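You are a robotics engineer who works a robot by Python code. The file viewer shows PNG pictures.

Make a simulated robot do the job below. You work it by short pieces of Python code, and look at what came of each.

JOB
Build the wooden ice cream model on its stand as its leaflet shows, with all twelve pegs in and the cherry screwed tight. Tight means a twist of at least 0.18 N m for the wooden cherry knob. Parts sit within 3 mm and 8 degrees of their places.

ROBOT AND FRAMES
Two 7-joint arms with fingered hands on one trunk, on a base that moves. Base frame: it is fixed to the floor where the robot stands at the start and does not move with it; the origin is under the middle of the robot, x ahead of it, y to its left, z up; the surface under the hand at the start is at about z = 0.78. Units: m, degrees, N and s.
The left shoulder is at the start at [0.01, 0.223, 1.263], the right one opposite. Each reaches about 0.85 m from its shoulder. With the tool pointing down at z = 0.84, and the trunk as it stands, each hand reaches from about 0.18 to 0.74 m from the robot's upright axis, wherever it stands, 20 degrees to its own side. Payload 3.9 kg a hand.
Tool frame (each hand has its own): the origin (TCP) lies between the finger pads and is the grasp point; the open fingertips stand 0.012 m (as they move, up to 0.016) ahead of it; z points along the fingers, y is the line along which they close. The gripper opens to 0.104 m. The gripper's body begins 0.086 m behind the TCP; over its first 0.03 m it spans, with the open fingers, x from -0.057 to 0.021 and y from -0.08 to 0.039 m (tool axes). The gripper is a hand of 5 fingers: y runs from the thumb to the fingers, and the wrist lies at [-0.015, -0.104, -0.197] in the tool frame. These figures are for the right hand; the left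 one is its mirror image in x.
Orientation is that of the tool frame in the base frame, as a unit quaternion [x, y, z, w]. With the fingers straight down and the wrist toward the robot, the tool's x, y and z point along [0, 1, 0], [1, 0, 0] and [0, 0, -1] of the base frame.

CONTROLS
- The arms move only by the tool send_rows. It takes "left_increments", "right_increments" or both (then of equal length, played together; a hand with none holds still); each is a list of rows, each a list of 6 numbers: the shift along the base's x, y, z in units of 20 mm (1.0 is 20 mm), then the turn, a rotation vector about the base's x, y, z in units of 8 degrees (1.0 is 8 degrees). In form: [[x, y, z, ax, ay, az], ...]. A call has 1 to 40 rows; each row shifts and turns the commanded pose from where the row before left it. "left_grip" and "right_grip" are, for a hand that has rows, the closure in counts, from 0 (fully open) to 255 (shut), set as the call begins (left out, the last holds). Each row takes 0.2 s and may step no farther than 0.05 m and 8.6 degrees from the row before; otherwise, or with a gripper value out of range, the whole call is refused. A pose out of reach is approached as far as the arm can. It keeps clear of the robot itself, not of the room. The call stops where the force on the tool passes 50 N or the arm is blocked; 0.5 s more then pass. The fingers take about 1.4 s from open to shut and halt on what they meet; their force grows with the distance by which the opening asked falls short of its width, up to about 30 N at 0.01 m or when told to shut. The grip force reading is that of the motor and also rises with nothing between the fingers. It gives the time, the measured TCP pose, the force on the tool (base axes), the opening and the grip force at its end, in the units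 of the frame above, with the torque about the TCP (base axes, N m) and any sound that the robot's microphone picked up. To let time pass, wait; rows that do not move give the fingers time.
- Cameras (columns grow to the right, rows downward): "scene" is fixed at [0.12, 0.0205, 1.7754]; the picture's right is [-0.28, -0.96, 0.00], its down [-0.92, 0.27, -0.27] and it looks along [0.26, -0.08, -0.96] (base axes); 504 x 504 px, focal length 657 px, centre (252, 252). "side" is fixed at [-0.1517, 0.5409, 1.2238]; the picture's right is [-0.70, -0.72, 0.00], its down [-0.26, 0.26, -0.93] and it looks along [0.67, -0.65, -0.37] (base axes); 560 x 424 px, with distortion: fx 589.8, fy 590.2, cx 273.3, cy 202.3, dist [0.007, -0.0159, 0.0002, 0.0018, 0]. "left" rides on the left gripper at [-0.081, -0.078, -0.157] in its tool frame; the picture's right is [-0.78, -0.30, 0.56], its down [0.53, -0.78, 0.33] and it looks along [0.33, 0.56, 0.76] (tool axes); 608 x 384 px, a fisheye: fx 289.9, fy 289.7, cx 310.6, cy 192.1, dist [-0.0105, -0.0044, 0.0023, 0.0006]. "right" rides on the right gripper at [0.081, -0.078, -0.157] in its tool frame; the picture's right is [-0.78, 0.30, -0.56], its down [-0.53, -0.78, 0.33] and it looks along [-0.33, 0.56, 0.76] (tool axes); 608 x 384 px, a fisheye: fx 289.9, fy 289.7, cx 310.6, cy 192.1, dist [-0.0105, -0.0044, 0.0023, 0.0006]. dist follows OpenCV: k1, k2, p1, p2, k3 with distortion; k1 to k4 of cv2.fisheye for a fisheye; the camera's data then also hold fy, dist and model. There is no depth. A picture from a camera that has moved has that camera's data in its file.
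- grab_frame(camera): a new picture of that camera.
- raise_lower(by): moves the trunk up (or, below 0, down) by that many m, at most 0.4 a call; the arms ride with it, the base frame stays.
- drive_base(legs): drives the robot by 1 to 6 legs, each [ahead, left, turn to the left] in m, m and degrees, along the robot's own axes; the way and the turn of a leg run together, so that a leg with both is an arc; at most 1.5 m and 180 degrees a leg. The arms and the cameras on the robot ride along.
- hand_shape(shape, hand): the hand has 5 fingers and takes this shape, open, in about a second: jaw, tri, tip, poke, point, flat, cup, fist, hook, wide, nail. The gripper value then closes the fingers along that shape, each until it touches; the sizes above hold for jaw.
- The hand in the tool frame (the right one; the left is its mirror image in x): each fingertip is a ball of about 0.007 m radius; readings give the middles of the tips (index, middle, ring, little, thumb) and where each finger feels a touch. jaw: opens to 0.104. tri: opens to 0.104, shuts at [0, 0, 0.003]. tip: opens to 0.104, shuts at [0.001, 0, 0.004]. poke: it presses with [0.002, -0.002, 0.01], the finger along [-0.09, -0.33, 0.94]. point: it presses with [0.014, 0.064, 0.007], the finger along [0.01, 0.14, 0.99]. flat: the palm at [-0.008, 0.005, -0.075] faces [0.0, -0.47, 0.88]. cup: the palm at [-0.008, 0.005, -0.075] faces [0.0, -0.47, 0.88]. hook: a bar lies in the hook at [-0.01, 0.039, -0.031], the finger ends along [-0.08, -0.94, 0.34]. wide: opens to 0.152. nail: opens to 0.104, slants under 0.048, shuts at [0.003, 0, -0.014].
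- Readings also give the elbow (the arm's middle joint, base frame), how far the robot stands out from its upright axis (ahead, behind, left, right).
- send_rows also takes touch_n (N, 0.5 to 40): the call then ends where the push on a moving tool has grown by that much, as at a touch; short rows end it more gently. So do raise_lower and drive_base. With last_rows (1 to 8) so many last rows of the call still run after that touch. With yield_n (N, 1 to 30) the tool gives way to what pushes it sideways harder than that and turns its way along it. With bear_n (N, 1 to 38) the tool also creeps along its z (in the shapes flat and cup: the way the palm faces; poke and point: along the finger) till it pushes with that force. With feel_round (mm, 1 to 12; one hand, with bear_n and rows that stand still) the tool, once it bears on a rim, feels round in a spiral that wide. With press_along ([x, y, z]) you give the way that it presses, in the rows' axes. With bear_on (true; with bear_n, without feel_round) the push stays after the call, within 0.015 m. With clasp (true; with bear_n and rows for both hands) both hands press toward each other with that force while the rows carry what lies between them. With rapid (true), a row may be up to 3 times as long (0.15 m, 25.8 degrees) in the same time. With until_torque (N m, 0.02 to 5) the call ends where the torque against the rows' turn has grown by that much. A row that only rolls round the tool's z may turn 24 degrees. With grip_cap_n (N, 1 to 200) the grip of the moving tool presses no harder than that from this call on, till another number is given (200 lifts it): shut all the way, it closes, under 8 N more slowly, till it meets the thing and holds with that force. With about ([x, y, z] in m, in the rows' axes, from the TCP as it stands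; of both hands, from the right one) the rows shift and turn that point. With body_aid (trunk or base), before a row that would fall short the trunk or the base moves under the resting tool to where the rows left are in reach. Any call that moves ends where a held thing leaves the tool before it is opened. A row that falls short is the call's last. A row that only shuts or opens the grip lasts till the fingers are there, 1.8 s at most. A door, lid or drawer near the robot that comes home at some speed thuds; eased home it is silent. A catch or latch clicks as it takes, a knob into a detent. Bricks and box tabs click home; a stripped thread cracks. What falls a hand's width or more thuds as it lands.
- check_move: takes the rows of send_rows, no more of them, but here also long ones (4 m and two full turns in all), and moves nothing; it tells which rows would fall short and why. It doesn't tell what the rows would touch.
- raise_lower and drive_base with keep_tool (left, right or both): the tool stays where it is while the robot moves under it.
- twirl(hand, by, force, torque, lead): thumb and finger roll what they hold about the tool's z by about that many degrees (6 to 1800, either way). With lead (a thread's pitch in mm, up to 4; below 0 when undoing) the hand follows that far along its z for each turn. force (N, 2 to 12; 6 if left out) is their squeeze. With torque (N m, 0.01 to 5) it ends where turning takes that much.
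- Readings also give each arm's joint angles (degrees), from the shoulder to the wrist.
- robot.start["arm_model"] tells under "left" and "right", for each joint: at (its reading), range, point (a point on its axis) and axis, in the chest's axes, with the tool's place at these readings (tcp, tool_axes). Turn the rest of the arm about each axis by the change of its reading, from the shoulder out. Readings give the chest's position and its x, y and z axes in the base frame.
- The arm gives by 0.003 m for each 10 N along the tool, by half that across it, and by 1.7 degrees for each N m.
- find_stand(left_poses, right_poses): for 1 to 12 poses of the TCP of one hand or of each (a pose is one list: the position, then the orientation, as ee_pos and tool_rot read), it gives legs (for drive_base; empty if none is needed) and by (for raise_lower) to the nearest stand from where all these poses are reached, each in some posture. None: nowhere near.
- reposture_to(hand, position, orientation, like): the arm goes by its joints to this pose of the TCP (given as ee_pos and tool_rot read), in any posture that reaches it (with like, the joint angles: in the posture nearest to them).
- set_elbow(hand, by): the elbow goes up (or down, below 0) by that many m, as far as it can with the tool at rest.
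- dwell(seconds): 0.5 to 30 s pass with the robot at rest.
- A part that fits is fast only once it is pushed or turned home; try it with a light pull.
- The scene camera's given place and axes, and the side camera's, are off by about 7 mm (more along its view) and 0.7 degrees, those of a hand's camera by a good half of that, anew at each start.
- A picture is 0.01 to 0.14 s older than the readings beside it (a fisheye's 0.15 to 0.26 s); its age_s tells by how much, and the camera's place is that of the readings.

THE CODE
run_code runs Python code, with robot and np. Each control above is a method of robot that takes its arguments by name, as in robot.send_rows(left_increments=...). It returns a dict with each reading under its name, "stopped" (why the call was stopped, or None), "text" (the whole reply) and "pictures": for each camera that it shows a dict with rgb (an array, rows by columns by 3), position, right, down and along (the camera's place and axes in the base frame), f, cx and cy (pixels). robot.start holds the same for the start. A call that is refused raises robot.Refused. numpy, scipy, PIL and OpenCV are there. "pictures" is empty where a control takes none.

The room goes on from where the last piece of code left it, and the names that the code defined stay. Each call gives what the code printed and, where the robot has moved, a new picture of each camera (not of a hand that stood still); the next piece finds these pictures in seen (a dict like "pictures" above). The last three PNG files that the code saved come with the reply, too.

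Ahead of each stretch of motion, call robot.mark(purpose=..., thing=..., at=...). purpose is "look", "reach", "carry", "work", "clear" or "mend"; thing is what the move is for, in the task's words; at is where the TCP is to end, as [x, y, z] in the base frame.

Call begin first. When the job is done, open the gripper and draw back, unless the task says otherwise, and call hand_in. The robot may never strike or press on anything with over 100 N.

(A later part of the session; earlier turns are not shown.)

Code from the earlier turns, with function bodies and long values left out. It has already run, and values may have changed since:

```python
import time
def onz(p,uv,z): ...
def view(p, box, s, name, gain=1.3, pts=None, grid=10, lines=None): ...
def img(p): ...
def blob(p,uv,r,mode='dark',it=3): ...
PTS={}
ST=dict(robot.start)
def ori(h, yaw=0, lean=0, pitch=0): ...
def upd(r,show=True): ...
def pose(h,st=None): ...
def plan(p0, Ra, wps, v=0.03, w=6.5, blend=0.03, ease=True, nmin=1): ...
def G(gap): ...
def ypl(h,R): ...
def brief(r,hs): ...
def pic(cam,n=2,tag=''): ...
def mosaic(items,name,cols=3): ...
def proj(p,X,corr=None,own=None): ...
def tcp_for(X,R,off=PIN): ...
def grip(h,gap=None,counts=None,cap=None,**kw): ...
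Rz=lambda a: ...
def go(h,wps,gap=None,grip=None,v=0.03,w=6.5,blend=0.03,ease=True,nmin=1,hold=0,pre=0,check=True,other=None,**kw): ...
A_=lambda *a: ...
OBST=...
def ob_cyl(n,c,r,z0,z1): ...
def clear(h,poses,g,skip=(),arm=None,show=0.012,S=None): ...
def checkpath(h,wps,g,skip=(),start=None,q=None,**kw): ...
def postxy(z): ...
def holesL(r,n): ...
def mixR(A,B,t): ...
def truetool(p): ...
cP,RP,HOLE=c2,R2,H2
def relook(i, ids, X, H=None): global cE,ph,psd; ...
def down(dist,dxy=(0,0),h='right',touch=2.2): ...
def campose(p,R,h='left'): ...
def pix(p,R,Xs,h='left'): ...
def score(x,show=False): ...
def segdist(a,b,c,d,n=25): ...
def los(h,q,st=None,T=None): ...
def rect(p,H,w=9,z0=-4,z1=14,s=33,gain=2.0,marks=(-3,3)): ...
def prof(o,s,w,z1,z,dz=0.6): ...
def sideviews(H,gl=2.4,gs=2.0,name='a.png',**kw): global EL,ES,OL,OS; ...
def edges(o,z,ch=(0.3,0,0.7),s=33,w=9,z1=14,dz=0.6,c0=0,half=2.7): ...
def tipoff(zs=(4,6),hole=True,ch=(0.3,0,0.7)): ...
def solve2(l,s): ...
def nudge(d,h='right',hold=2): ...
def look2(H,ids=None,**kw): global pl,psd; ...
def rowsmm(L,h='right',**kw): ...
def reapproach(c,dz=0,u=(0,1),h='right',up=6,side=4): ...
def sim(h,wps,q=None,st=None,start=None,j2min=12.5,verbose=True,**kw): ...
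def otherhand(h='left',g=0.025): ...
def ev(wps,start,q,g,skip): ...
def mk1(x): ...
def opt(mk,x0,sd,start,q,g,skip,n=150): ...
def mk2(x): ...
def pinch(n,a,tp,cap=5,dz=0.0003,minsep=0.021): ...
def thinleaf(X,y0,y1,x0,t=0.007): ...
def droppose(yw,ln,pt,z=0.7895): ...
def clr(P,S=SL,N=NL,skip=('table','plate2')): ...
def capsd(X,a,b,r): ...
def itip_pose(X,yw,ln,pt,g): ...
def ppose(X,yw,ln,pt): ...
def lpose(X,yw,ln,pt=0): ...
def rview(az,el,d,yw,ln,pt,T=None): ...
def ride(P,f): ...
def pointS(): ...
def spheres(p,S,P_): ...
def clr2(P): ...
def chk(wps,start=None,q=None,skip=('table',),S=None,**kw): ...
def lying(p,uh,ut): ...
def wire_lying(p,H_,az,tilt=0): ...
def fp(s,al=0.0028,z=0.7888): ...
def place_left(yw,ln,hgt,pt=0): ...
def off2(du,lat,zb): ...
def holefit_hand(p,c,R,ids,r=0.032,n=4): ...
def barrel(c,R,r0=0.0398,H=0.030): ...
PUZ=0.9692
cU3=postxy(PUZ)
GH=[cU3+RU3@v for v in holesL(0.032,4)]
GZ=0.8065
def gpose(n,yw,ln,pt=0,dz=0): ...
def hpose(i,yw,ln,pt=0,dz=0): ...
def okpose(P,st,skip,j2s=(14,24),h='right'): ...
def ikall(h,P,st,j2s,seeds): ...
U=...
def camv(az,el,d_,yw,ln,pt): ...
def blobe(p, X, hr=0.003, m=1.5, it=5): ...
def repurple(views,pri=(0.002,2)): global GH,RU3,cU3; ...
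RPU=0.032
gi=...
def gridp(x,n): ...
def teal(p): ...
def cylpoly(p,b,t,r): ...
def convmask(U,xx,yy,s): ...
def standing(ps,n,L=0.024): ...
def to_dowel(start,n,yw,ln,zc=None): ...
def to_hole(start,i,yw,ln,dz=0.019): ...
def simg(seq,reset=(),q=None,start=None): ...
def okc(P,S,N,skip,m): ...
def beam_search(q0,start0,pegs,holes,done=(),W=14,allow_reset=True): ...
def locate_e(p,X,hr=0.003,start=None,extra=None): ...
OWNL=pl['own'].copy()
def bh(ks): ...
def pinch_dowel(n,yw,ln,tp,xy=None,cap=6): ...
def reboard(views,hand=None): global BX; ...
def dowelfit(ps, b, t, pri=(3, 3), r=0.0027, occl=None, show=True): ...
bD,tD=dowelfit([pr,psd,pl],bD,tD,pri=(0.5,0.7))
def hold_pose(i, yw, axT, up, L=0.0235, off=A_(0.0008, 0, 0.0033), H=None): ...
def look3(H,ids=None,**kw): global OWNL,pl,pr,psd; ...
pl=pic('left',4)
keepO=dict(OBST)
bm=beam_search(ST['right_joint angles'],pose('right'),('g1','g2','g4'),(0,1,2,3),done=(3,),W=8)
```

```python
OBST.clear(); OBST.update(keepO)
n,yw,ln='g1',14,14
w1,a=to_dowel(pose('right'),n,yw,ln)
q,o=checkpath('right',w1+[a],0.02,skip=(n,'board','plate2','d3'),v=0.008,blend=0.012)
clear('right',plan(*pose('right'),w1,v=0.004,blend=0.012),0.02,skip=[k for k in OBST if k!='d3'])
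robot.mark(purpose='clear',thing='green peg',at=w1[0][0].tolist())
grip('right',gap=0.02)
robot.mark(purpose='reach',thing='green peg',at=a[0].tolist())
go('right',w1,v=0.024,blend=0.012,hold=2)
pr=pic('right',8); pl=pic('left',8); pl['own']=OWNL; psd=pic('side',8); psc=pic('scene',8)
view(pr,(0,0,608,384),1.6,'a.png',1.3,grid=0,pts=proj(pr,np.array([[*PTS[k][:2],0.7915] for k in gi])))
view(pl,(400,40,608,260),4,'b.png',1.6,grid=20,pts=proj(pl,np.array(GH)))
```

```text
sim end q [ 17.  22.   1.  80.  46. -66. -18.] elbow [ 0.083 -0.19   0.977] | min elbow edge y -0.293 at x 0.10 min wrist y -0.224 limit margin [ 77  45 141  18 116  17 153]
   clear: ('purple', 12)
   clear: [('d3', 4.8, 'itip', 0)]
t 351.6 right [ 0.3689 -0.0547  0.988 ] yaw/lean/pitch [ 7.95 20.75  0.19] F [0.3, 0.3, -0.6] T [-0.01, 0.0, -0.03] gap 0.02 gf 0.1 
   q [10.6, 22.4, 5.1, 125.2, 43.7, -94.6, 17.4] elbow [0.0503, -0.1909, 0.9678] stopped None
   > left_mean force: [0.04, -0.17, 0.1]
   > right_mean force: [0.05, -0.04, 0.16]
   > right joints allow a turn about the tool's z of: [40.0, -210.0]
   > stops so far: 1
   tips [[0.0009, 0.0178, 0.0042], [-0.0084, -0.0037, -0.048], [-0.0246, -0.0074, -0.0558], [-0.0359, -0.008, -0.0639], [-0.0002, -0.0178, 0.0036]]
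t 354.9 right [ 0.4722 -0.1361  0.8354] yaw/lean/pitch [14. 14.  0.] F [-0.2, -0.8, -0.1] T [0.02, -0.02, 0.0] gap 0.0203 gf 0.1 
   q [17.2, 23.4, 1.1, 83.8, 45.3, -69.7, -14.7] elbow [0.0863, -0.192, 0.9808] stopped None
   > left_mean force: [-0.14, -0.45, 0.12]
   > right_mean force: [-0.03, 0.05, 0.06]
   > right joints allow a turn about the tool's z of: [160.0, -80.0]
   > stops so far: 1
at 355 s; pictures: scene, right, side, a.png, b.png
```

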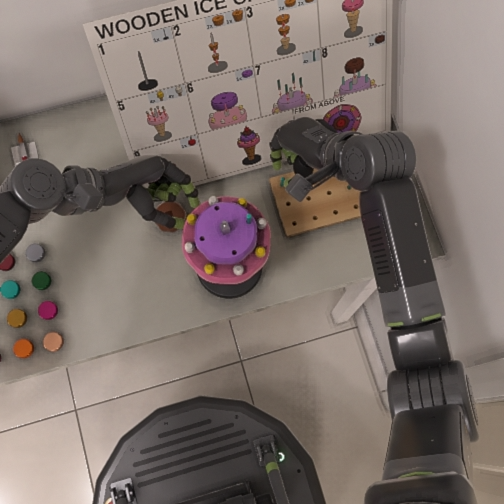

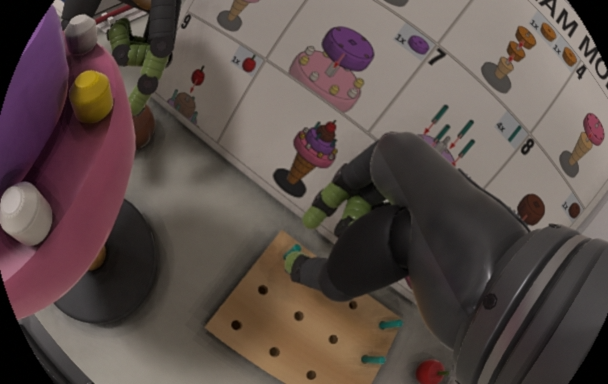

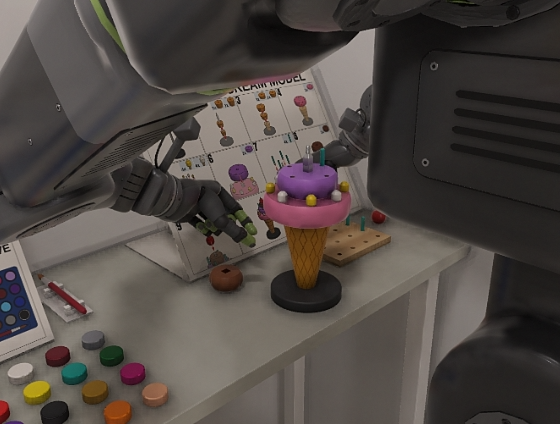

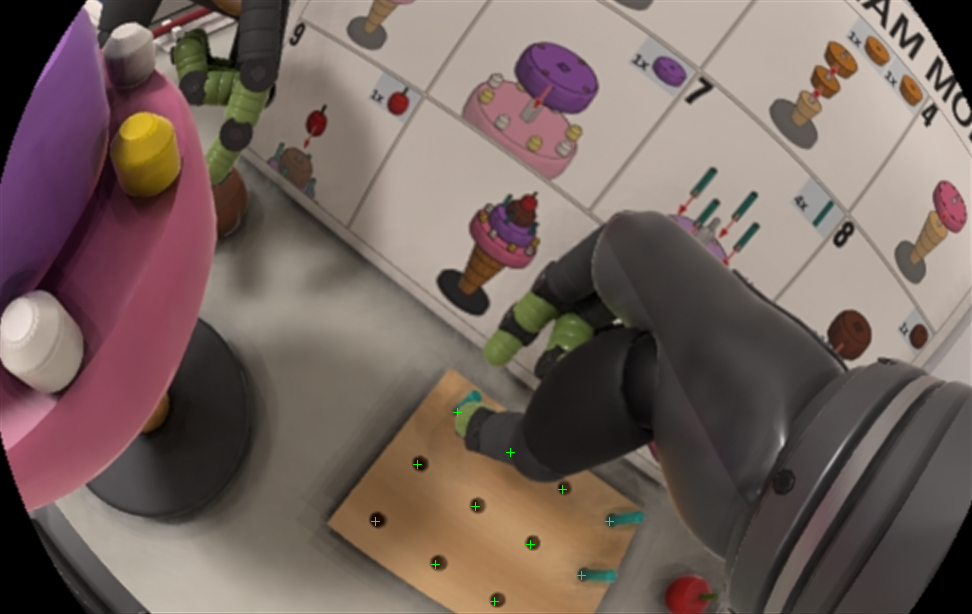

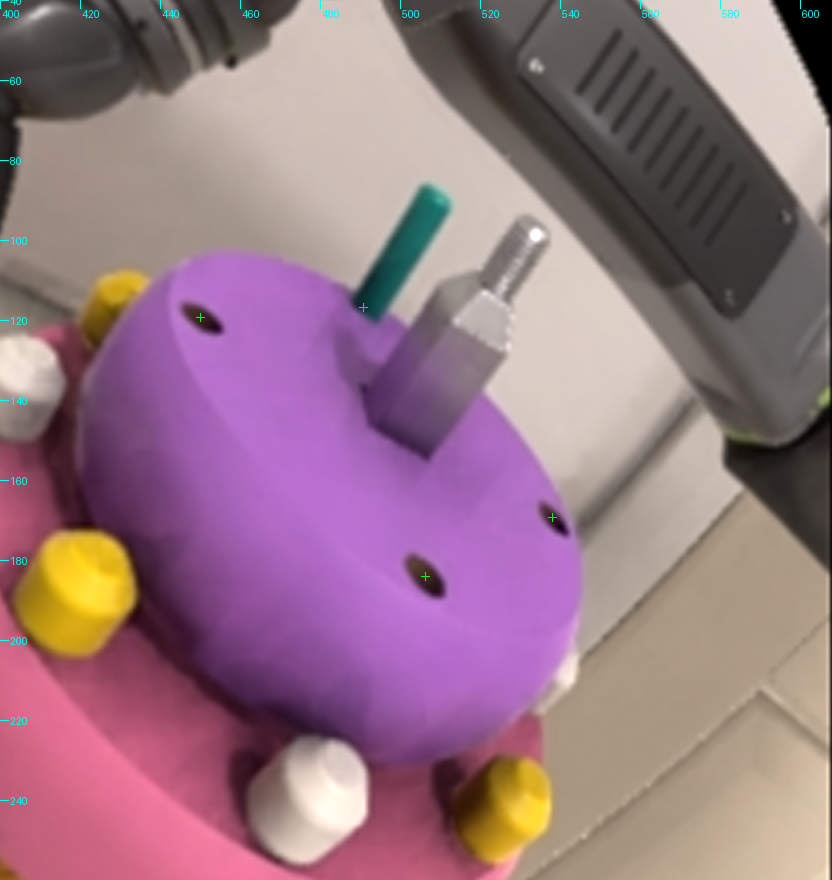

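```python
pr['own']=np.zeros(6)
locate_e(pr,bh(('w3','y1','y2','y3','g3','w2'))); tp,tR=truetool(pr); print('true-read',(tp-pose('right')[0])*1e3)
b=A_(*PTS['g1'][:2],0.7919)
for n in ('g2','g4'): standing([pr,psd] if n=='g4' else [pr],n)
bb,tt=standing([pl],'g1')
mosaic([(p,proj(p,b+[0,0,0.02])[0],r_,1.6,dict(grid=10,pts=proj(p,np.array([b,b+[0,0,0.024]])))) for p,r_ in ((pr,25),(pl,20),(psc,20))],'a.png',3)
```

```text
right own [-0.6  0.8 -0.4] [ 0.   -0.02  0.11] [0.  0.1 0.  0.1 0.3 0.1]
true-read [-1.2527  0.2661 -1.113 ]
g2 foot [-0.1  0.3] top [ 0.8 -1.4] r 2.66
g4 foot [-0.2  0.1] top [ 0.7 -2. ] r 2.66
g1 foot [-0.2 -0.8] top [-0.4 -0.8] r 2.63
at 355 s; pictures: a.png
```

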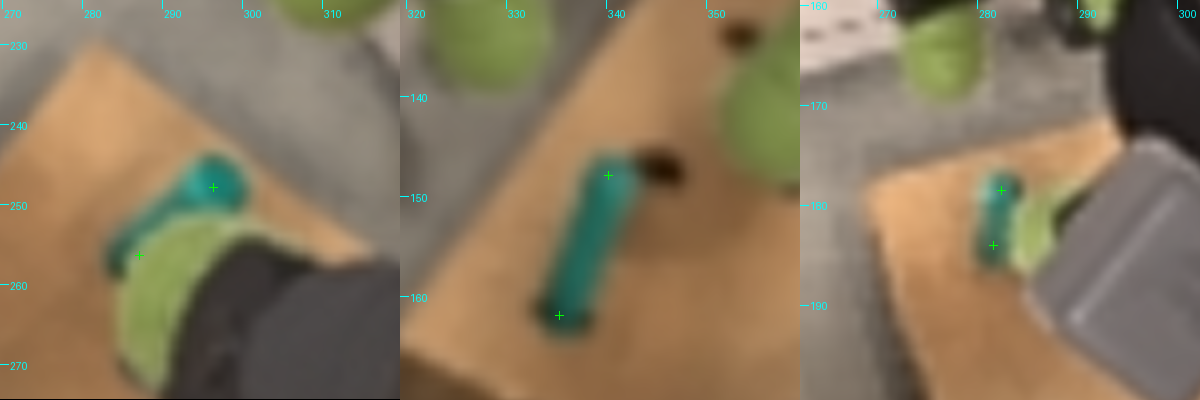

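```python
PING=A_(0.0002,0,0.0036)
def down_dowel(n,yw,ln,tp,xy,ids):
    global pr,bD,tD,tpD,tRD
    R=ori('right',yw,ln); tg=tcp_for(A_(xy[0],xy[1],GZ+0.0005),R,PING); pc,Rc=pose('right'); d=tg-tp; print('move',d*1e3)
    go('right',[(pc+d*[1,1,0]+[0,0,-0.008],R),(pc+d,R)],v=0.009,blend=0.003,hold=2)
    return centred(n,ids)
def centred(n,ids):
    global pr,bD,tD,tpD,tRD
    pr=pic('right',6); pr['own']=np.zeros(6); locate_e(pr,bh(ids)); tpD,tRD=truetool(pr)
    b=A_(*PTS[n][:2],0.7919); u=blob(pr,proj(pr,b+[0,0,0.0235])[0],6.5,'teal',it=1)
    bD,tD=standing([pr],n)
    a_,b_=tRD.T@(bD-tpD),tRD.T@(tD-tpD); f=(0.0036-a_[2])/(b_[2]-a_[2]); o=a_+f*(b_-a_); T=np.array(ST['right_fingertips']); print('axis at pinch level',np.round(o*1e3,1),'top',np.round(b_*1e3,1),'tips',T[0],T[4])
    view(pr,(260,195,350,275),8,'b.png',1.6,grid=10,pts=proj(pr,np.array([tpD+tRD@PING])),lines=[np.vstack([U:=cylpoly(pr,bD,tD,0.0027),U[:1]])])
    return o
o=down_dowel('g1',14,14,tp,PTS['g1'][:2]+[0.0,0.0],('w3','y1','y2','y3','g3'))
if abs(o[0]-0.0002)<0.0009 and abs(o[1])<0.002:
    r=grip('right',gap=0.003,cap=3.5); print('closed')
    own=pr['own'].copy(); pr=pic('right',2); pr['own']=own; view(pr,(260,195,350,275),8,'a.png',1.6,grid=10)
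```

```text
move [ -0.7701  -1.0682 -23.8423]
t 356.4 right [ 0.4699 -0.1376  0.8119] yaw/lean/pitch [14. 14.  0.] F [0.2, 0.1, 0.6] T [-0.01, 0.0, -0.02] gap 0.0203 gf 0.1 
   q [16.6, 22.7, 0.9, 80.6, 45.7, -66.6, -17.2] elbow [0.0832, -0.1891, 0.9781] stopped None
   > left_mean force: [-0.09, -0.43, 0.26]
   > right_mean force: [0.45, 0.02, 0.48]
   > right joints allow a turn about the tool's z of: [150.0, -70.0]
   > stops so far: 1
right own [-1.   0.8  0.4] [ 0.   -0.15  0.07] [0.1 0.1 0.1 0.1 0.1]
g1 foot [-0.2  0.3] top [ 2.1 -0.1] r 2.56
axis at pinch level [-0.5  0.7  3.6] top [ 1.1  1.3 -4. ] tips [0.0009 0.0178 0.0042] [-0.0002 -0.0178  0.0036]
t 357.9 right [ 0.47   -0.1379  0.8119] yaw/lean/pitch [14. 14.  0.] F [0.6, 0.1, 0.4] T [0.01, -0.01, 0.0] gap 0.0038 gf 3.6 
   q [16.6, 22.7, 0.9, 80.6, 45.7, -66.6, -17.2] elbow [0.0832, -0.1891, 0.9781] stopped None
   > left_mean force: [-0.03, 0.01, -0.05]
   > right_mean force: [-0.05, -0.09, -0.06]
   > right_touch: [[0.002, 0.0031, 0.0043], -, -, -, [0.0022, -0.0022, 0.0027]]
   > right joints allow a turn about the tool's z of: [150.0, -70.0]
   > stops so far: 1
   tips [[0.0011, 0.008, 0.0045], [-0.0089, -0.0035, -0.0523], [-0.0254, -0.0068, -0.0602], [-0.0368, -0.0088, -0.0659], [0.0001, -0.0091, 0.003]]
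closed
at 358 s; pictures: scene, right, side, b.png, a.png
```

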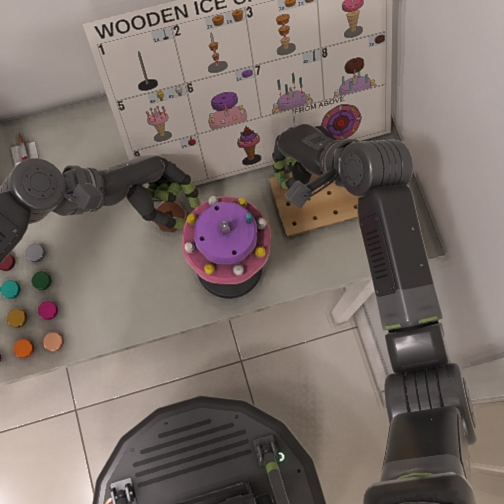

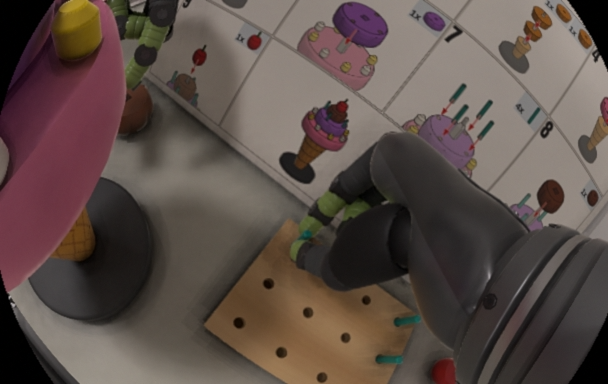

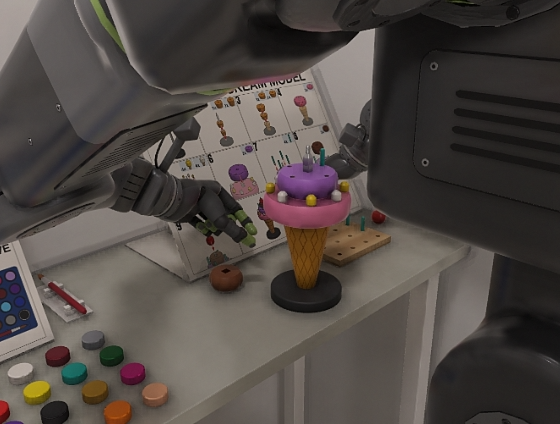

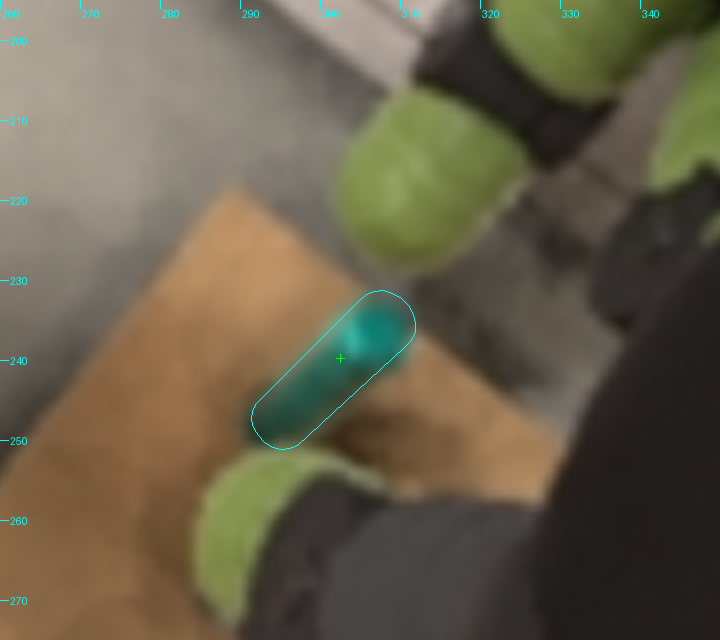

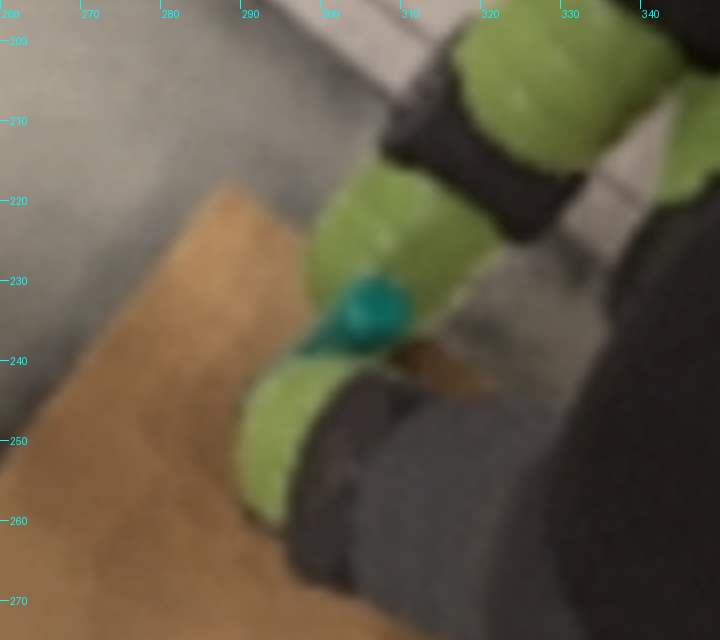

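```python
OBST.pop('g1',None)
def carry_dowel(i,yw,axT,up=0.007,via=None,L=0.0255):
    pc,Rc=pose('right'); hv=hold_pose(i,yw,axT,up+0.001,L=L,off=A_(0.0015,0,0.0035)); print(hv[0],ypl('right',hv[1]))
    via=via or [(A_(pc[0]*0.8+hv[0][0]*0.2,min(pc[1]+0.03,-0.125),0.95),0.35),(A_(hv[0][0]+0.015,-0.075,1.02),0.8)]
    w2=[(pc+[0,0,0.035],Rc)]+[(p,mixR(Rc,hv[1],f)) for p,f in via]+[(hv[0]+[0,0,0.012],hv[1]),hv]
    q,o=checkpath('right',w2,0.004,skip=('plate2','board'),v=0.006,blend=0.012)
    # the dowel's own clearance
    pp=plan(pc,Rc,w2,v=0.004,blend=0.012); X=np.array([[p+R@(A_(0.0015,0,0.0035)-axT*s) for s in (0,0.013,L)] for p,R in pp[5:-4]]).reshape(-1,3)
    print('dowel',{k:round(float(f(X).min()-0.0027)*1e3,1) for k,f in OBST.items() if f(X).min()<0.015})
    return hv,w2
Rc=pose('right')[1]; axT=Rc.T@A_(0,0,1)+A_(0,0.03,0); axT/=np.linalg.norm(axT)
hv,w2=carry_dowel(0,46,axT)
```

```text
[ 0.4016 -0.0184  1.0057] [46.     13.9969 -1.7177]
sim end q [ 28.  25.  -7. 108.  62. -98. -12.] elbow [ 0.135 -0.202  1.009] | min elbow edge y -0.298 at x 0.12 min wrist y -0.227 limit margin [ 83  46 140  36 100  16 155]
   clear: ('post', 16)
dowel {'board': 12.0}
at 358 s; pictures: none, as the robot has not moved
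```

```python
robot.mark(purpose='carry',thing='green peg',at=(hv[0]-[0,0,0.018]).tolist())
go('right',w2,v=0.026,blend=0.012,hold=3)
look3(GH[0],[0,1,2])
view(pr,(260,195,350,275),6,'b.png',1.6,grid=10)
```

```text
t 361.5 right [ 0.4036 -0.0179  1.0042] yaw/lean/pitch [45.68 14.11 -1.45] F [0.0, -0.1, 0.1] T [0.01, -0.01, 0.03] gap 0.0045 gf 3.6 
   q [28.5, 25.5, -7.2, 107.3, 62.3, -97.7, -11.6] elbow [0.1371, -0.2005, 1.0129] stopped None
   > left_mean force: [-0.15, 0.27, -0.6]
   > right_mean force: [0.7, 0.38, -0.26]
   > right_touch: [[0.0021, 0.0039, 0.0039], -, -, -, [0.0023, -0.0029, 0.0025]]
   > right joints allow a turn about the tool's z of: [170.0, -170.0]
   > stops so far: 1
left own [-0.4  0.7  2.1] [ 0.09  0.05 -0.2 ] [0.1 0.1 0.1]
left e [-0.98  0.19  0.  ] side e [-0.71 -0.7   0.  ]
at 362 s; pictures: scene, right, side, a.png, b.png
```

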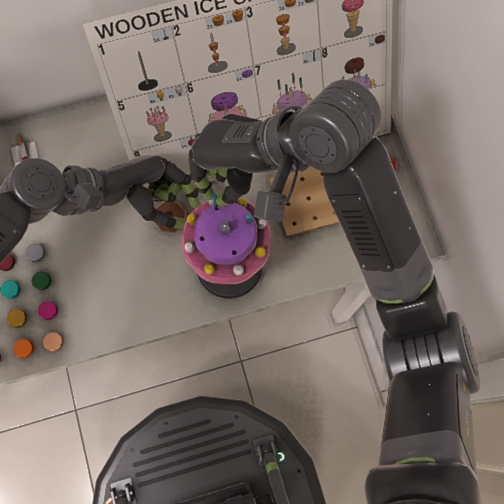

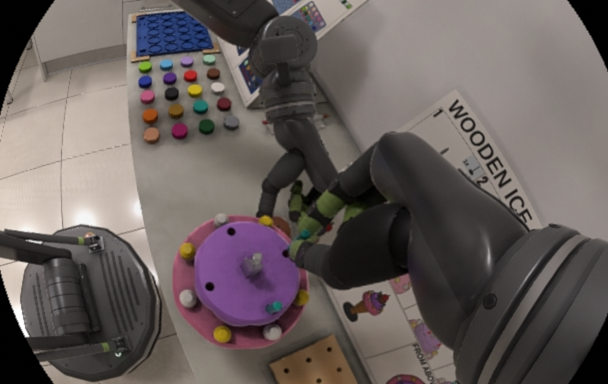

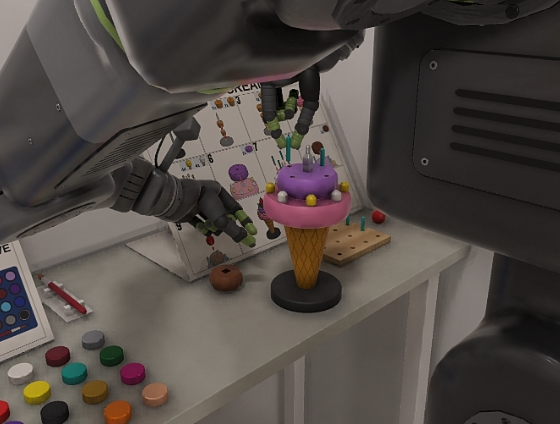

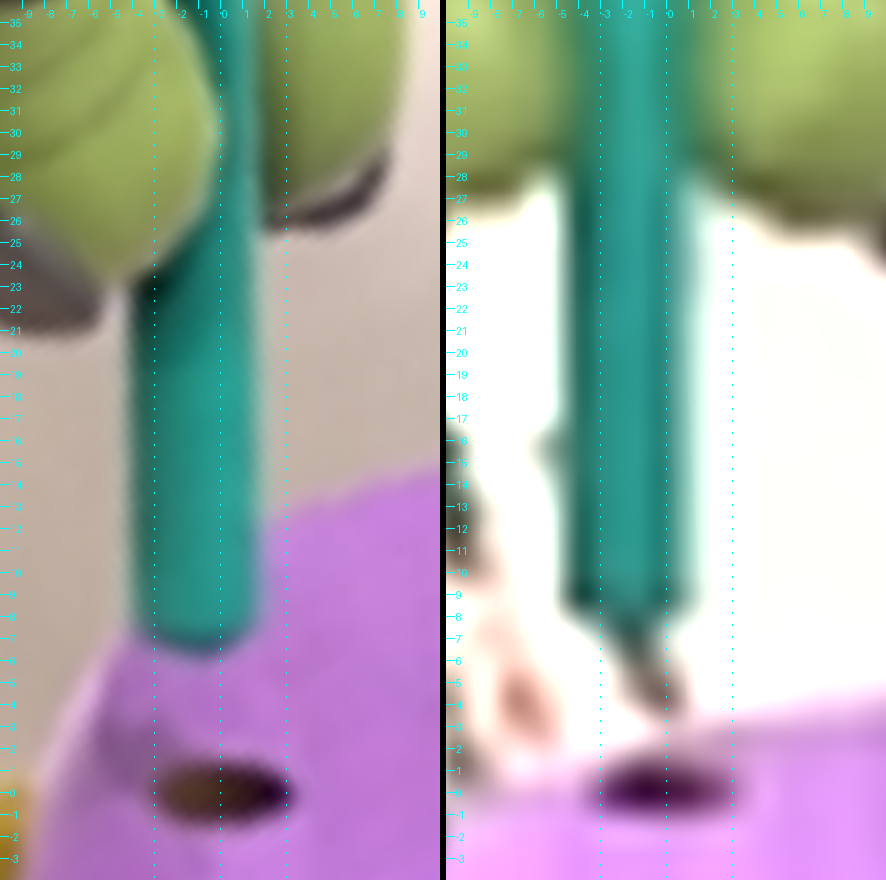

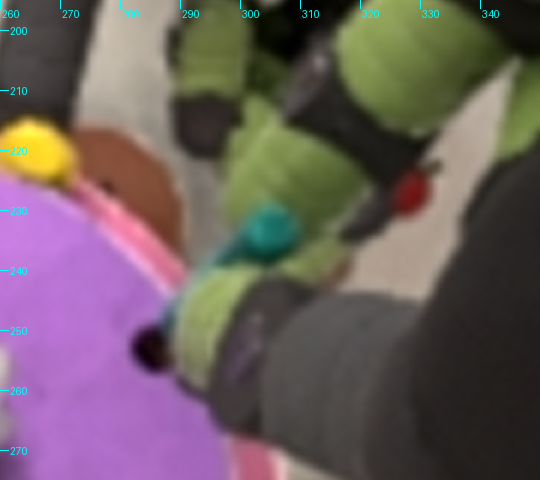

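```python
def step_look(d,H):
    global psd,pl
    rowsmm([[d[0],d[1],d[2]*0.6],[0,0,d[2]*0.4],[0,0,0],[0,0,0]],'right'); print(ST.get('right_touch'))
    psd=pic('side',4); pl=pic('left',4); pl['own']=OWNL
    sideviews(H,gl=1.9,gs=2.0,w=10,z0=-4,z1=32,s=24)
step_look((-1.35,-0.9,-5.6),GH[0])
```

```text
t 362.4 [0.401, -0.0191, 0.9994] [27.4, 25.7, -7.0, 107.6, 62.3, -97.2, -12.0] F [0.3, -0.1, -0.2] [-0.2, -0.08, -0.35] gf 3.6 None
[[0.0018, 0.0036, 0.0044], None, None, None, [0.0022, -0.0037, 0.0032]]
left e [-0.98  0.19  0.  ] side e [-0.71 -0.7   0.  ]
at 362 s; pictures: scene, right, side, a.png
```

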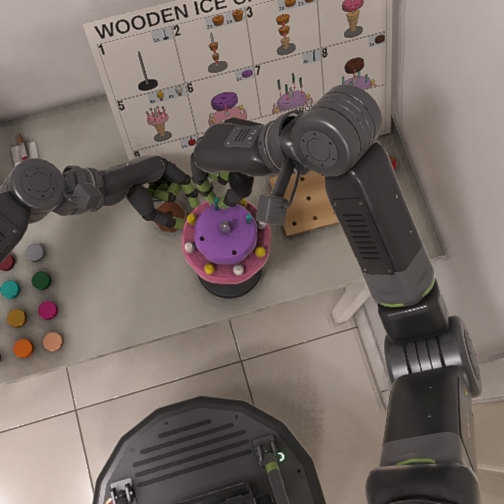

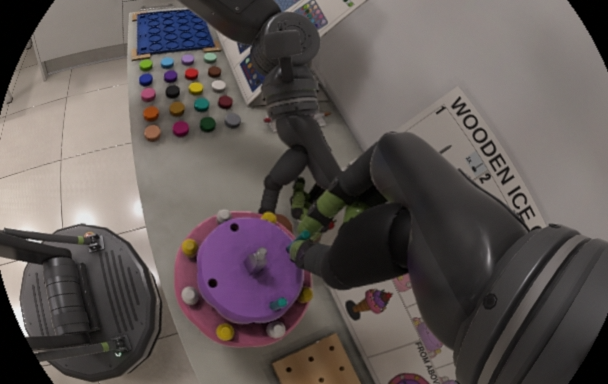

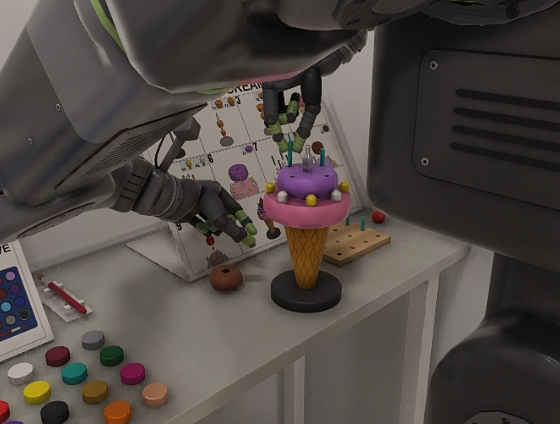

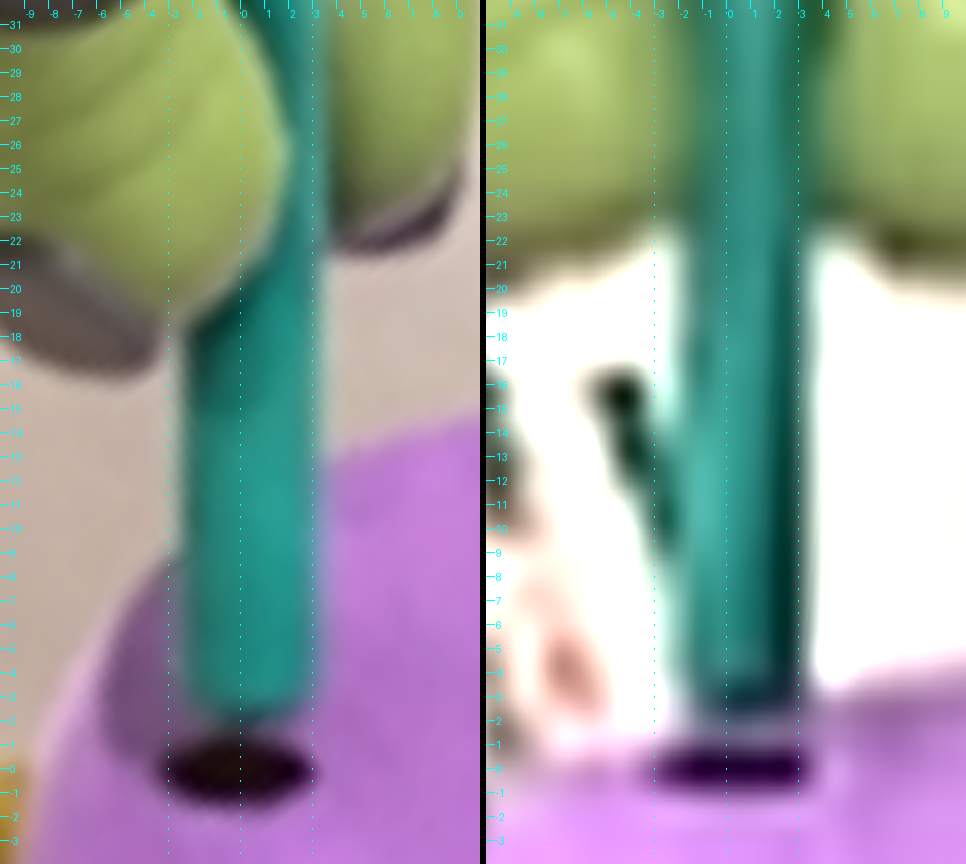

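```python
def put_in(dx,dy,up,H):
    global psd,pl
    rowsmm([[dx,dy,-(up-1.5)]]+[[0,0,-0.8]]*4+[[0,0,-1.5]]*7,'right',touch_n=1.5); print(ST.get('right_touch'))
    psd=pic('side',4); pl=pic('left',4); pl['own']=OWNL
    sideviews(H,gl=1.9,gs=2.0,w=10,z0=-4,z1=32,s=24)
put_in(0.5,0.1,3.0,GH[0])
```

```text
t 365.6 [0.4019, -0.0187, 0.9868] [25.9, 24.9, -6.8, 106.8, 61.0, -96.2, -13.7] F [1.0, -0.6, -0.6] None gf 4.0 stopped in row 12 (right hand): the force on the tool changed by as much as was asked; the commanded pose now lies on the row's line, as far along as the tool got
[[0.0072, 0.0017, 0.005], None, None, None, [0.0068, -0.0024, 0.0038]]
left e [-0.98  0.19  0.  ] side e [-0.71 -0.7   0.  ]
at 366 s; pictures: scene, right, side, a.png
```

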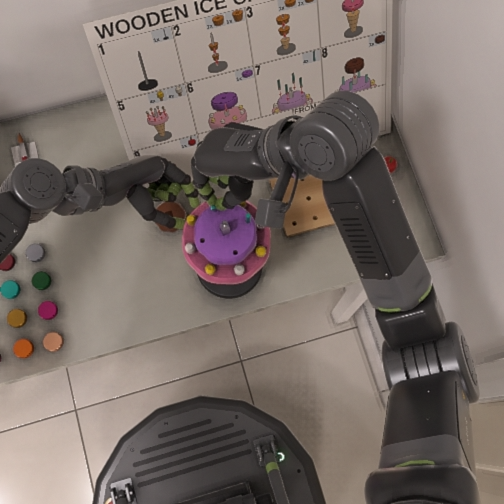

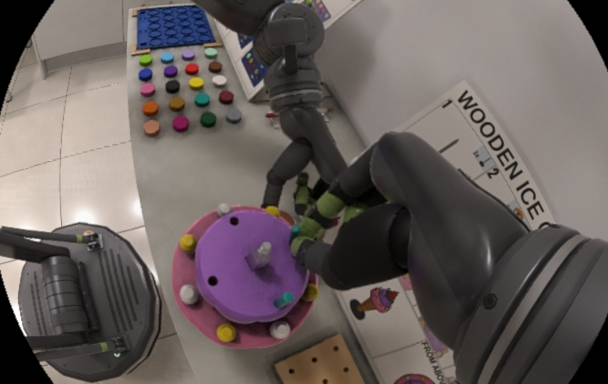

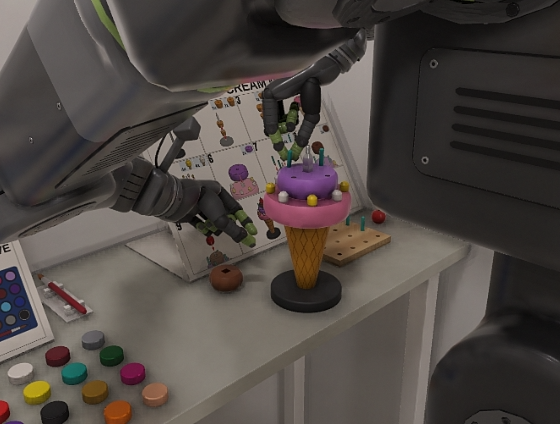

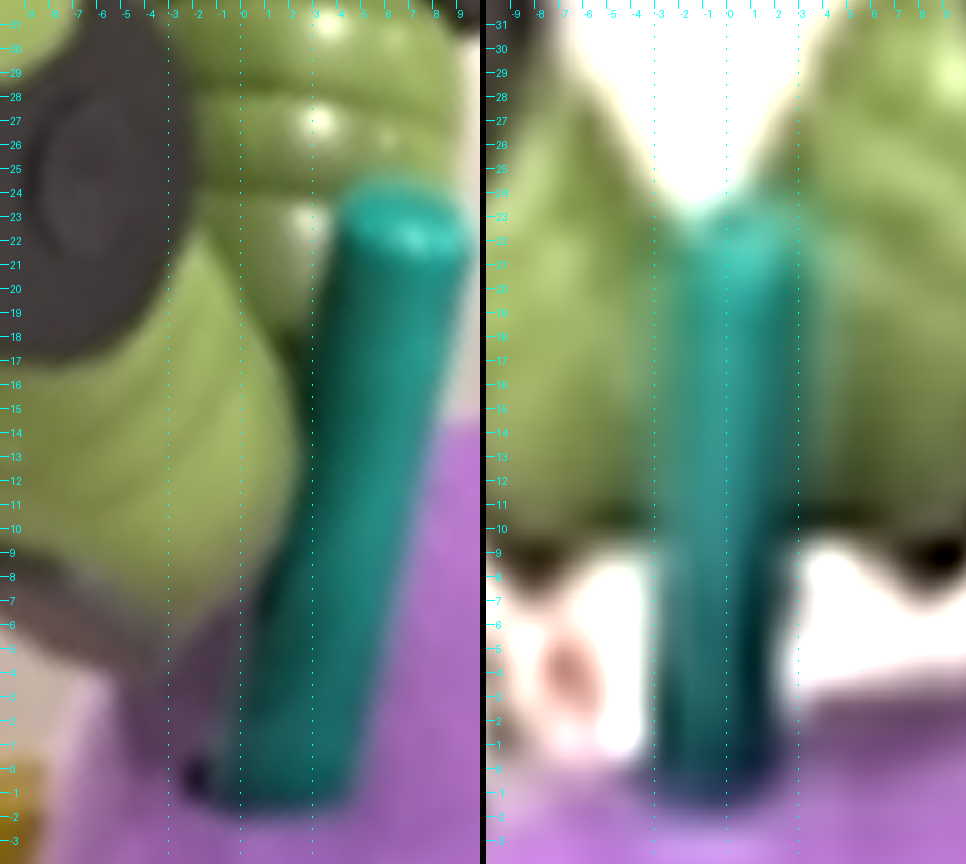

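```python
robot.mark(purpose='clear',thing='green peg',at=pose('right')[0].tolist())
grip('right',gap=0.02)
psd=pic('side',8); pl=pic('left',8); pl['own']=OWNL; psc=pic('scene',8); pr=pic('right',6)
sideviews(GH[0],gl=1.9,gs=2.0,w=12,z0=-4,z1=32,s=24)
view(pl,(400,40,608,260),4,'b.png',1.6,grid=20,pts=proj(pl,np.array(GH+[postxy(1.0045)])))
mosaic([(p,proj(p,cU3)[0],r_,1.4,dict(grid=20,pts=proj(p,np.array(GH+[postxy(1.0045)])))) for p,r_ in ((psc,50),(psd,50))],'c.png',2)
```

```text
t 367.4 right [ 0.4017 -0.0185  0.987 ] yaw/lean/pitch [45.79 14.11 -1.47] F [-0.1, -0.1, -0.2] T [0.03, -0.01, 0.01] gap 0.0203 gf 0.0 
   q [25.9, 24.9, -6.8, 106.8, 61.1, -96.2, -13.7] elbow [0.1254, -0.2022, 1.0021] stopped None
   > left_mean force: [-0.11, -0.01, -0.12]
   > right_mean force: [0.12, -0.04, 0.18]
   > right joints allow a turn about the tool's z of: [70.0, -170.0]
   > stops so far: 1
   tips [[-0.0002, 0.0171, 0.0036], [-0.0086, -0.0037, -0.0471], [-0.0253, -0.0049, -0.0571], [-0.037, -0.008, -0.0631], [0.0003, -0.017, 0.0031]]
left e [-0.98  0.19  0.  ] side e [-0.71 -0.7   0.  ]
at 367 s; pictures: scene, right, side, a.png, b.png, c.png
```

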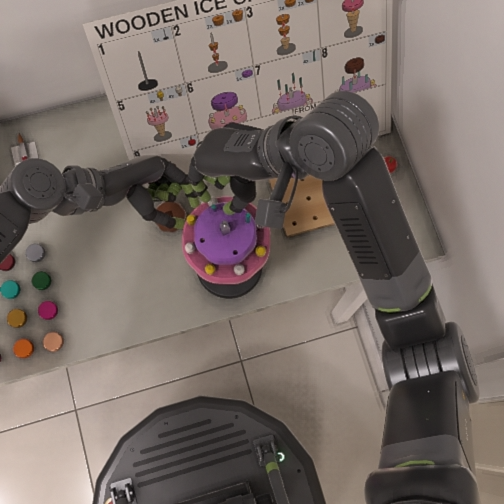

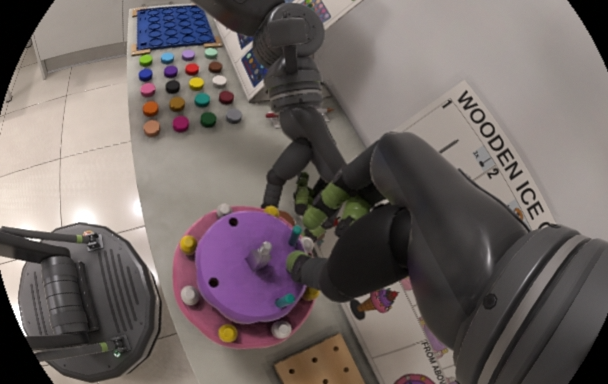

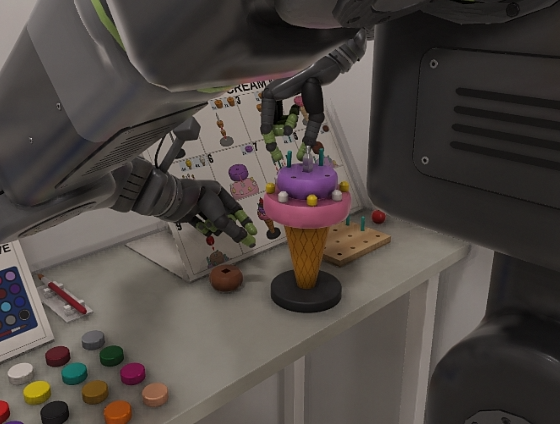

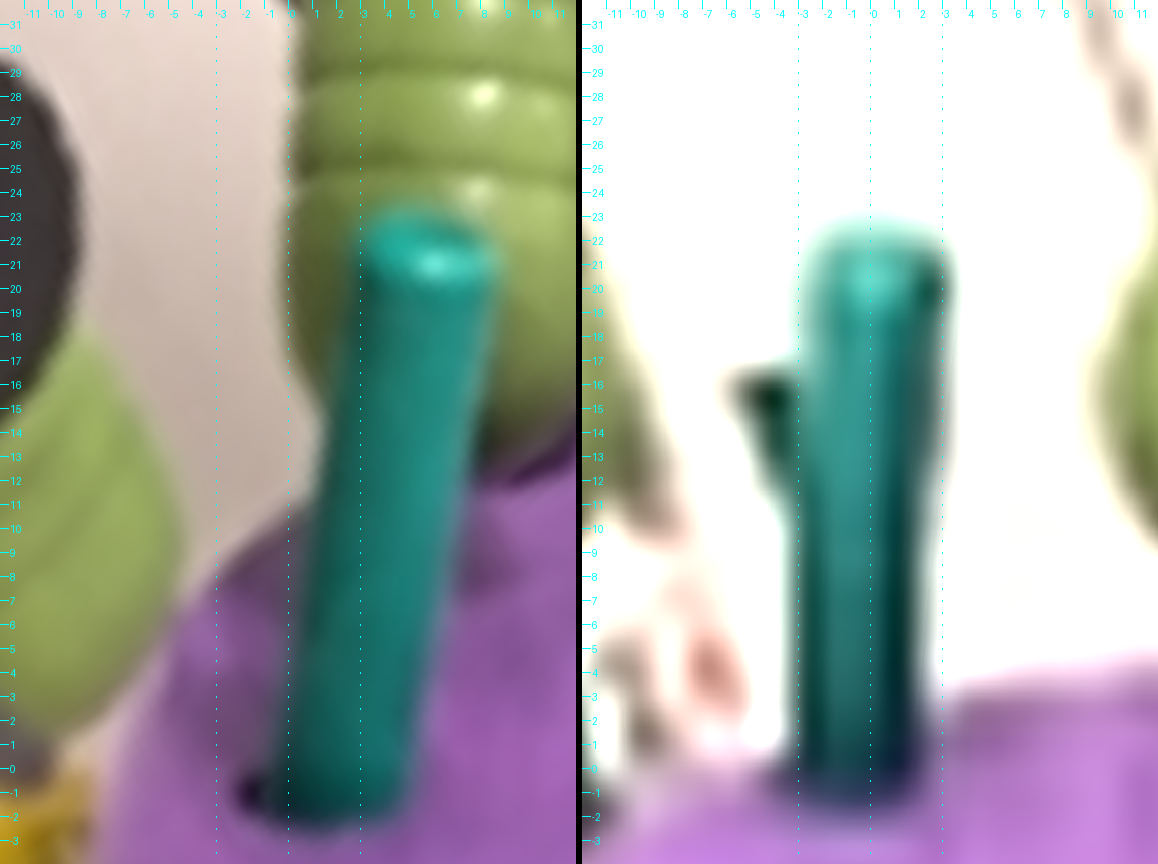

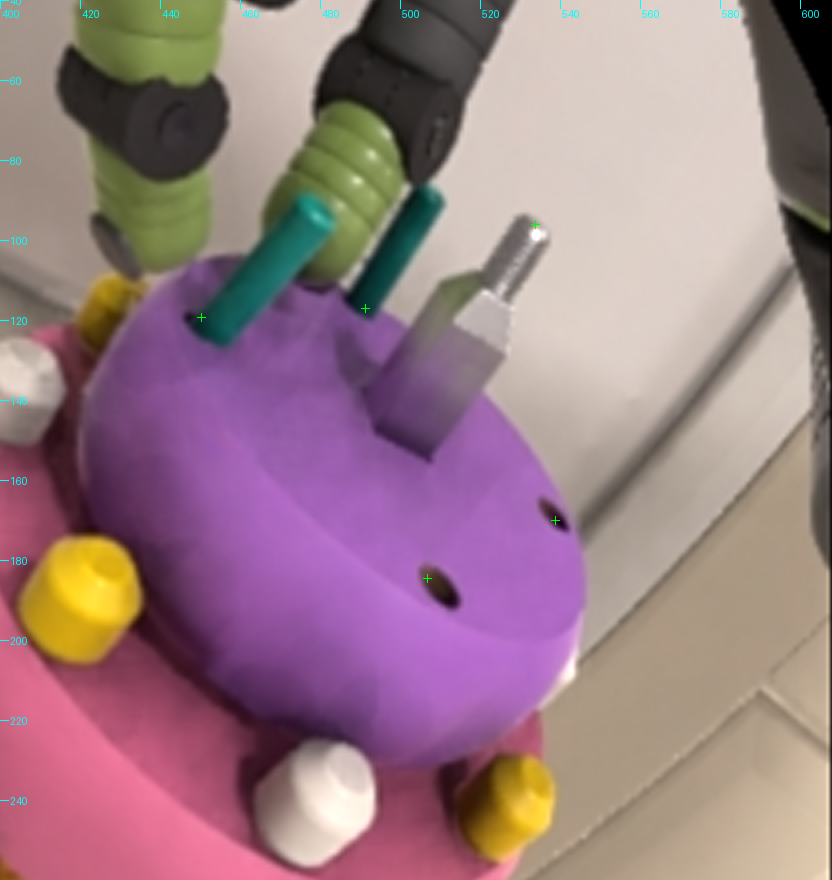

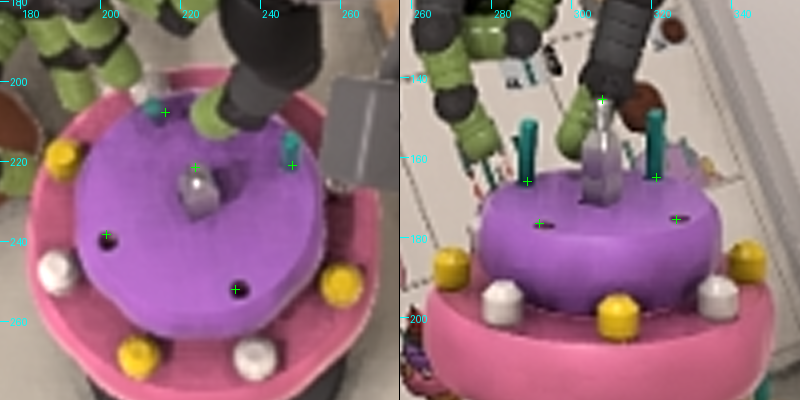

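```python
RU3=Rz(7.5); GH=[cU3+RU3@v for v in holesL(RPU,4)]
repurple([(psc,[1,2]),(psd,[1,2]),(pl,[1,2])],pri=(0.0006,1.5)); repurple([(psc,[1,2]),(psd,[1,2]),(pl,[1,2])],pri=(0.0006,1.5))
# pink yaw from the peg heads in the scene picture
def headaz(p):
    o=[]
    for i in (2,3,4,5):
        X=A_(HOLE[i][0],HOLE[i][1],0.951); u=proj(p,X)[0]; a=img(p)
        for it in range(5):
            yy,xx=np.mgrid[int(u[1]-10):int(u[1]+11),int(u[0]-10):int(u[0]+11)]; s=a[yy,xx]; w_=np.clip((s[...,1]/(s[...,0]+3)-0.65)/0.12,0,1)*(np.hypot(xx-u[0],yy-u[1])<7); u=np.array([(w_*xx).sum(),(w_*yy).sum()])/w_.sum()
        Y=np.ravel(onz(p,u,0.9475)); o.append(np.degrees(np.arctan2(Y[1]-cU3[1],Y[0]-cU3[0]))%360-45*i)
    return np.round(o,1)
print('pink az',headaz(psc))
pr['own']=np.zeros(6); locate_e(pr,[GH[1],GH[2]]); tp,tR=truetool(pr); print('true-read',(tp-pose('right')[0])*1e3)
b3,t3=dowelfit([pl,psd,pr],GH[3],GH[3]+[0,0,0.024],pri=(0.5,1.5),show=False)
b0,t0_=dowelfit([pl,psd,pr],GH[0]+[-0.0005,0.0005,0],GH[0]+[-0.003,0.003,0.024],pri=(0.5,1.5))
a_,b_=tR.T@(b0-tp),tR.T@(t0_-tp); f=(0.0036-a_[2])/(b_[2]-a_[2]); print('axis at pinch level',(a_+f*(b_-a_))*1e3,'top',b_*1e3,'pinch z',(tp+tR@PING)[2]-PUZ, GH[0])
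```

```text
c [ 0.3677 -0.0189  0.9692] yaw,tiltY,tiltX [ 8.08 -0.02 -0.02] sd [0.1  0.13 0.42 0.67 0.87 0.19] own [0. 0. 0. 0. 0. 0.] err [[0.3, 0.2], [0.1, 0.2], [0.1, 0.1]]
c [ 0.3677 -0.0189  0.9692] yaw,tiltY,tiltX [ 8.09 -0.02 -0.02] sd [0.1  0.13 0.42 0.66 0.87 0.19] own [0. 0. 0. 0. 0. 0.] err [[0.3, 0.2], [0.1, 0.2], [0.1, 0.1]]
pink az [4.1 4.9 4.7 3.3]
right own [-1.6  0.7  0.1] [-0.07 -0.1   0.03] [0. 0.]
true-read [-0.4326 -0.2568 -0.9551]
foot [ 0.3718 -0.0508  0.9696] top [ 0.3721 -0.0509  0.9921] len 22.5 tilt xy [ 0.6 -0.4]
foot [ 0.3983 -0.0136  0.9697] top [ 0.395  -0.0118  0.9925] len 23.1 tilt xy [-8.3  4.5]
axis at pinch level [7.3579 0.9275 3.6   ] top [10.6261  0.7558 -3.9558] pinch z 0.013406793260649752 [ 0.3994 -0.0144  0.9692]
at 367 s; pictures: a.png
```

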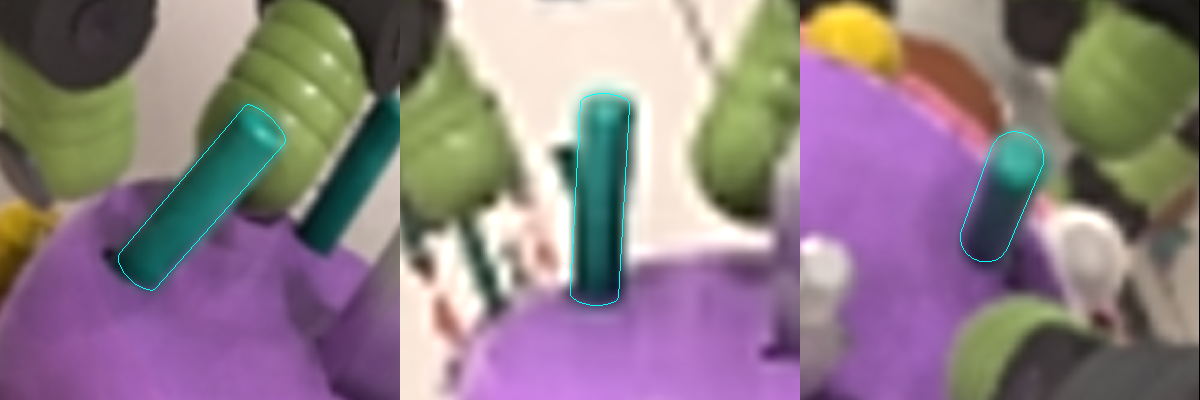

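```python
o=a_+f*(b_-a_); d=tR@(o-A_(-0.0002,0,0.0036)); d[2]=0
hh=0.015; Xd=b0+(t0_-b0)*(PUZ+hh-b0[2])/(t0_[2]-b0[2]); Xpin=tp+tR@A_(-0.0002,0,0.0036); d=Xd-Xpin; print(d*1e3)
pc,Rc=pose('right'); ob_cyl('d3',GH[3][:2],0.003,PUZ,PUZ+0.024)
clear('right',[(tp+d*s,tR) for s in (0,0.5,1)],0.013,show=0.01)
robot.mark(purpose='mend',thing='green peg',at=(pc+d).tolist())
r=upd(robot.send_rows(right_increments=[[*(d*25),0,0,0]]*2+[[0]*6]*2,right_grip=G(0.013)),False); brief(r,['right'])
pr=pic('right',4); pr['own']=np.zeros(6); locate_e(pr,[GH[1],GH[2]]); tp,tR=truetool(pr)
a_,b_=tR.T@(b0-tp),tR.T@(t0_-tp); f=(0.0036-a_[2])/(b_[2]-a_[2]); o=a_+f*(b_-a_); print('axis at pinch level',o*1e3)
view(pr,(260,195,350,275),8,'b.png',1.6,grid=10,pts=proj(pr,np.array([tp+tR@PING])),lines=[np.vstack([U:=cylpoly(pr,b0,t0_,0.0027),U[:1]])])
```

```text
[-4.6119  5.7187  1.692 ]
   clear: [('post', 4.3, 'ttip', 2), ('purple', 5.6, 'ttip', 0)]
t 368.7 right [ 0.3958 -0.0129  0.9883] yaw/lean/pitch [45.79 14.11 -1.47] F [0.3, -0.4, 0.5] T [-0.02, 0.01, 0.0] gap 0.0143 gf 0.0 
   q [25.3, 24.7, -7.0, 108.5, 60.8, -96.3, -12.5] elbow [0.1235, -0.1968, 1.0031] stopped None
   > left_mean force: [0.17, -0.14, -0.02]
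   > right_mean force: [-0.17, -0.1, 0.28]
   > right joints allow a turn about the tool's z of: [160.0, -170.0]
   > stops so far: 1
right own [-0.4  0.7  0.9] [-0.07 -0.    0.02] [0. 0.]
axis at pinch level [-1.1806  0.609   3.6   ]
at 369 s; pictures: scene, right, side, b.png
```

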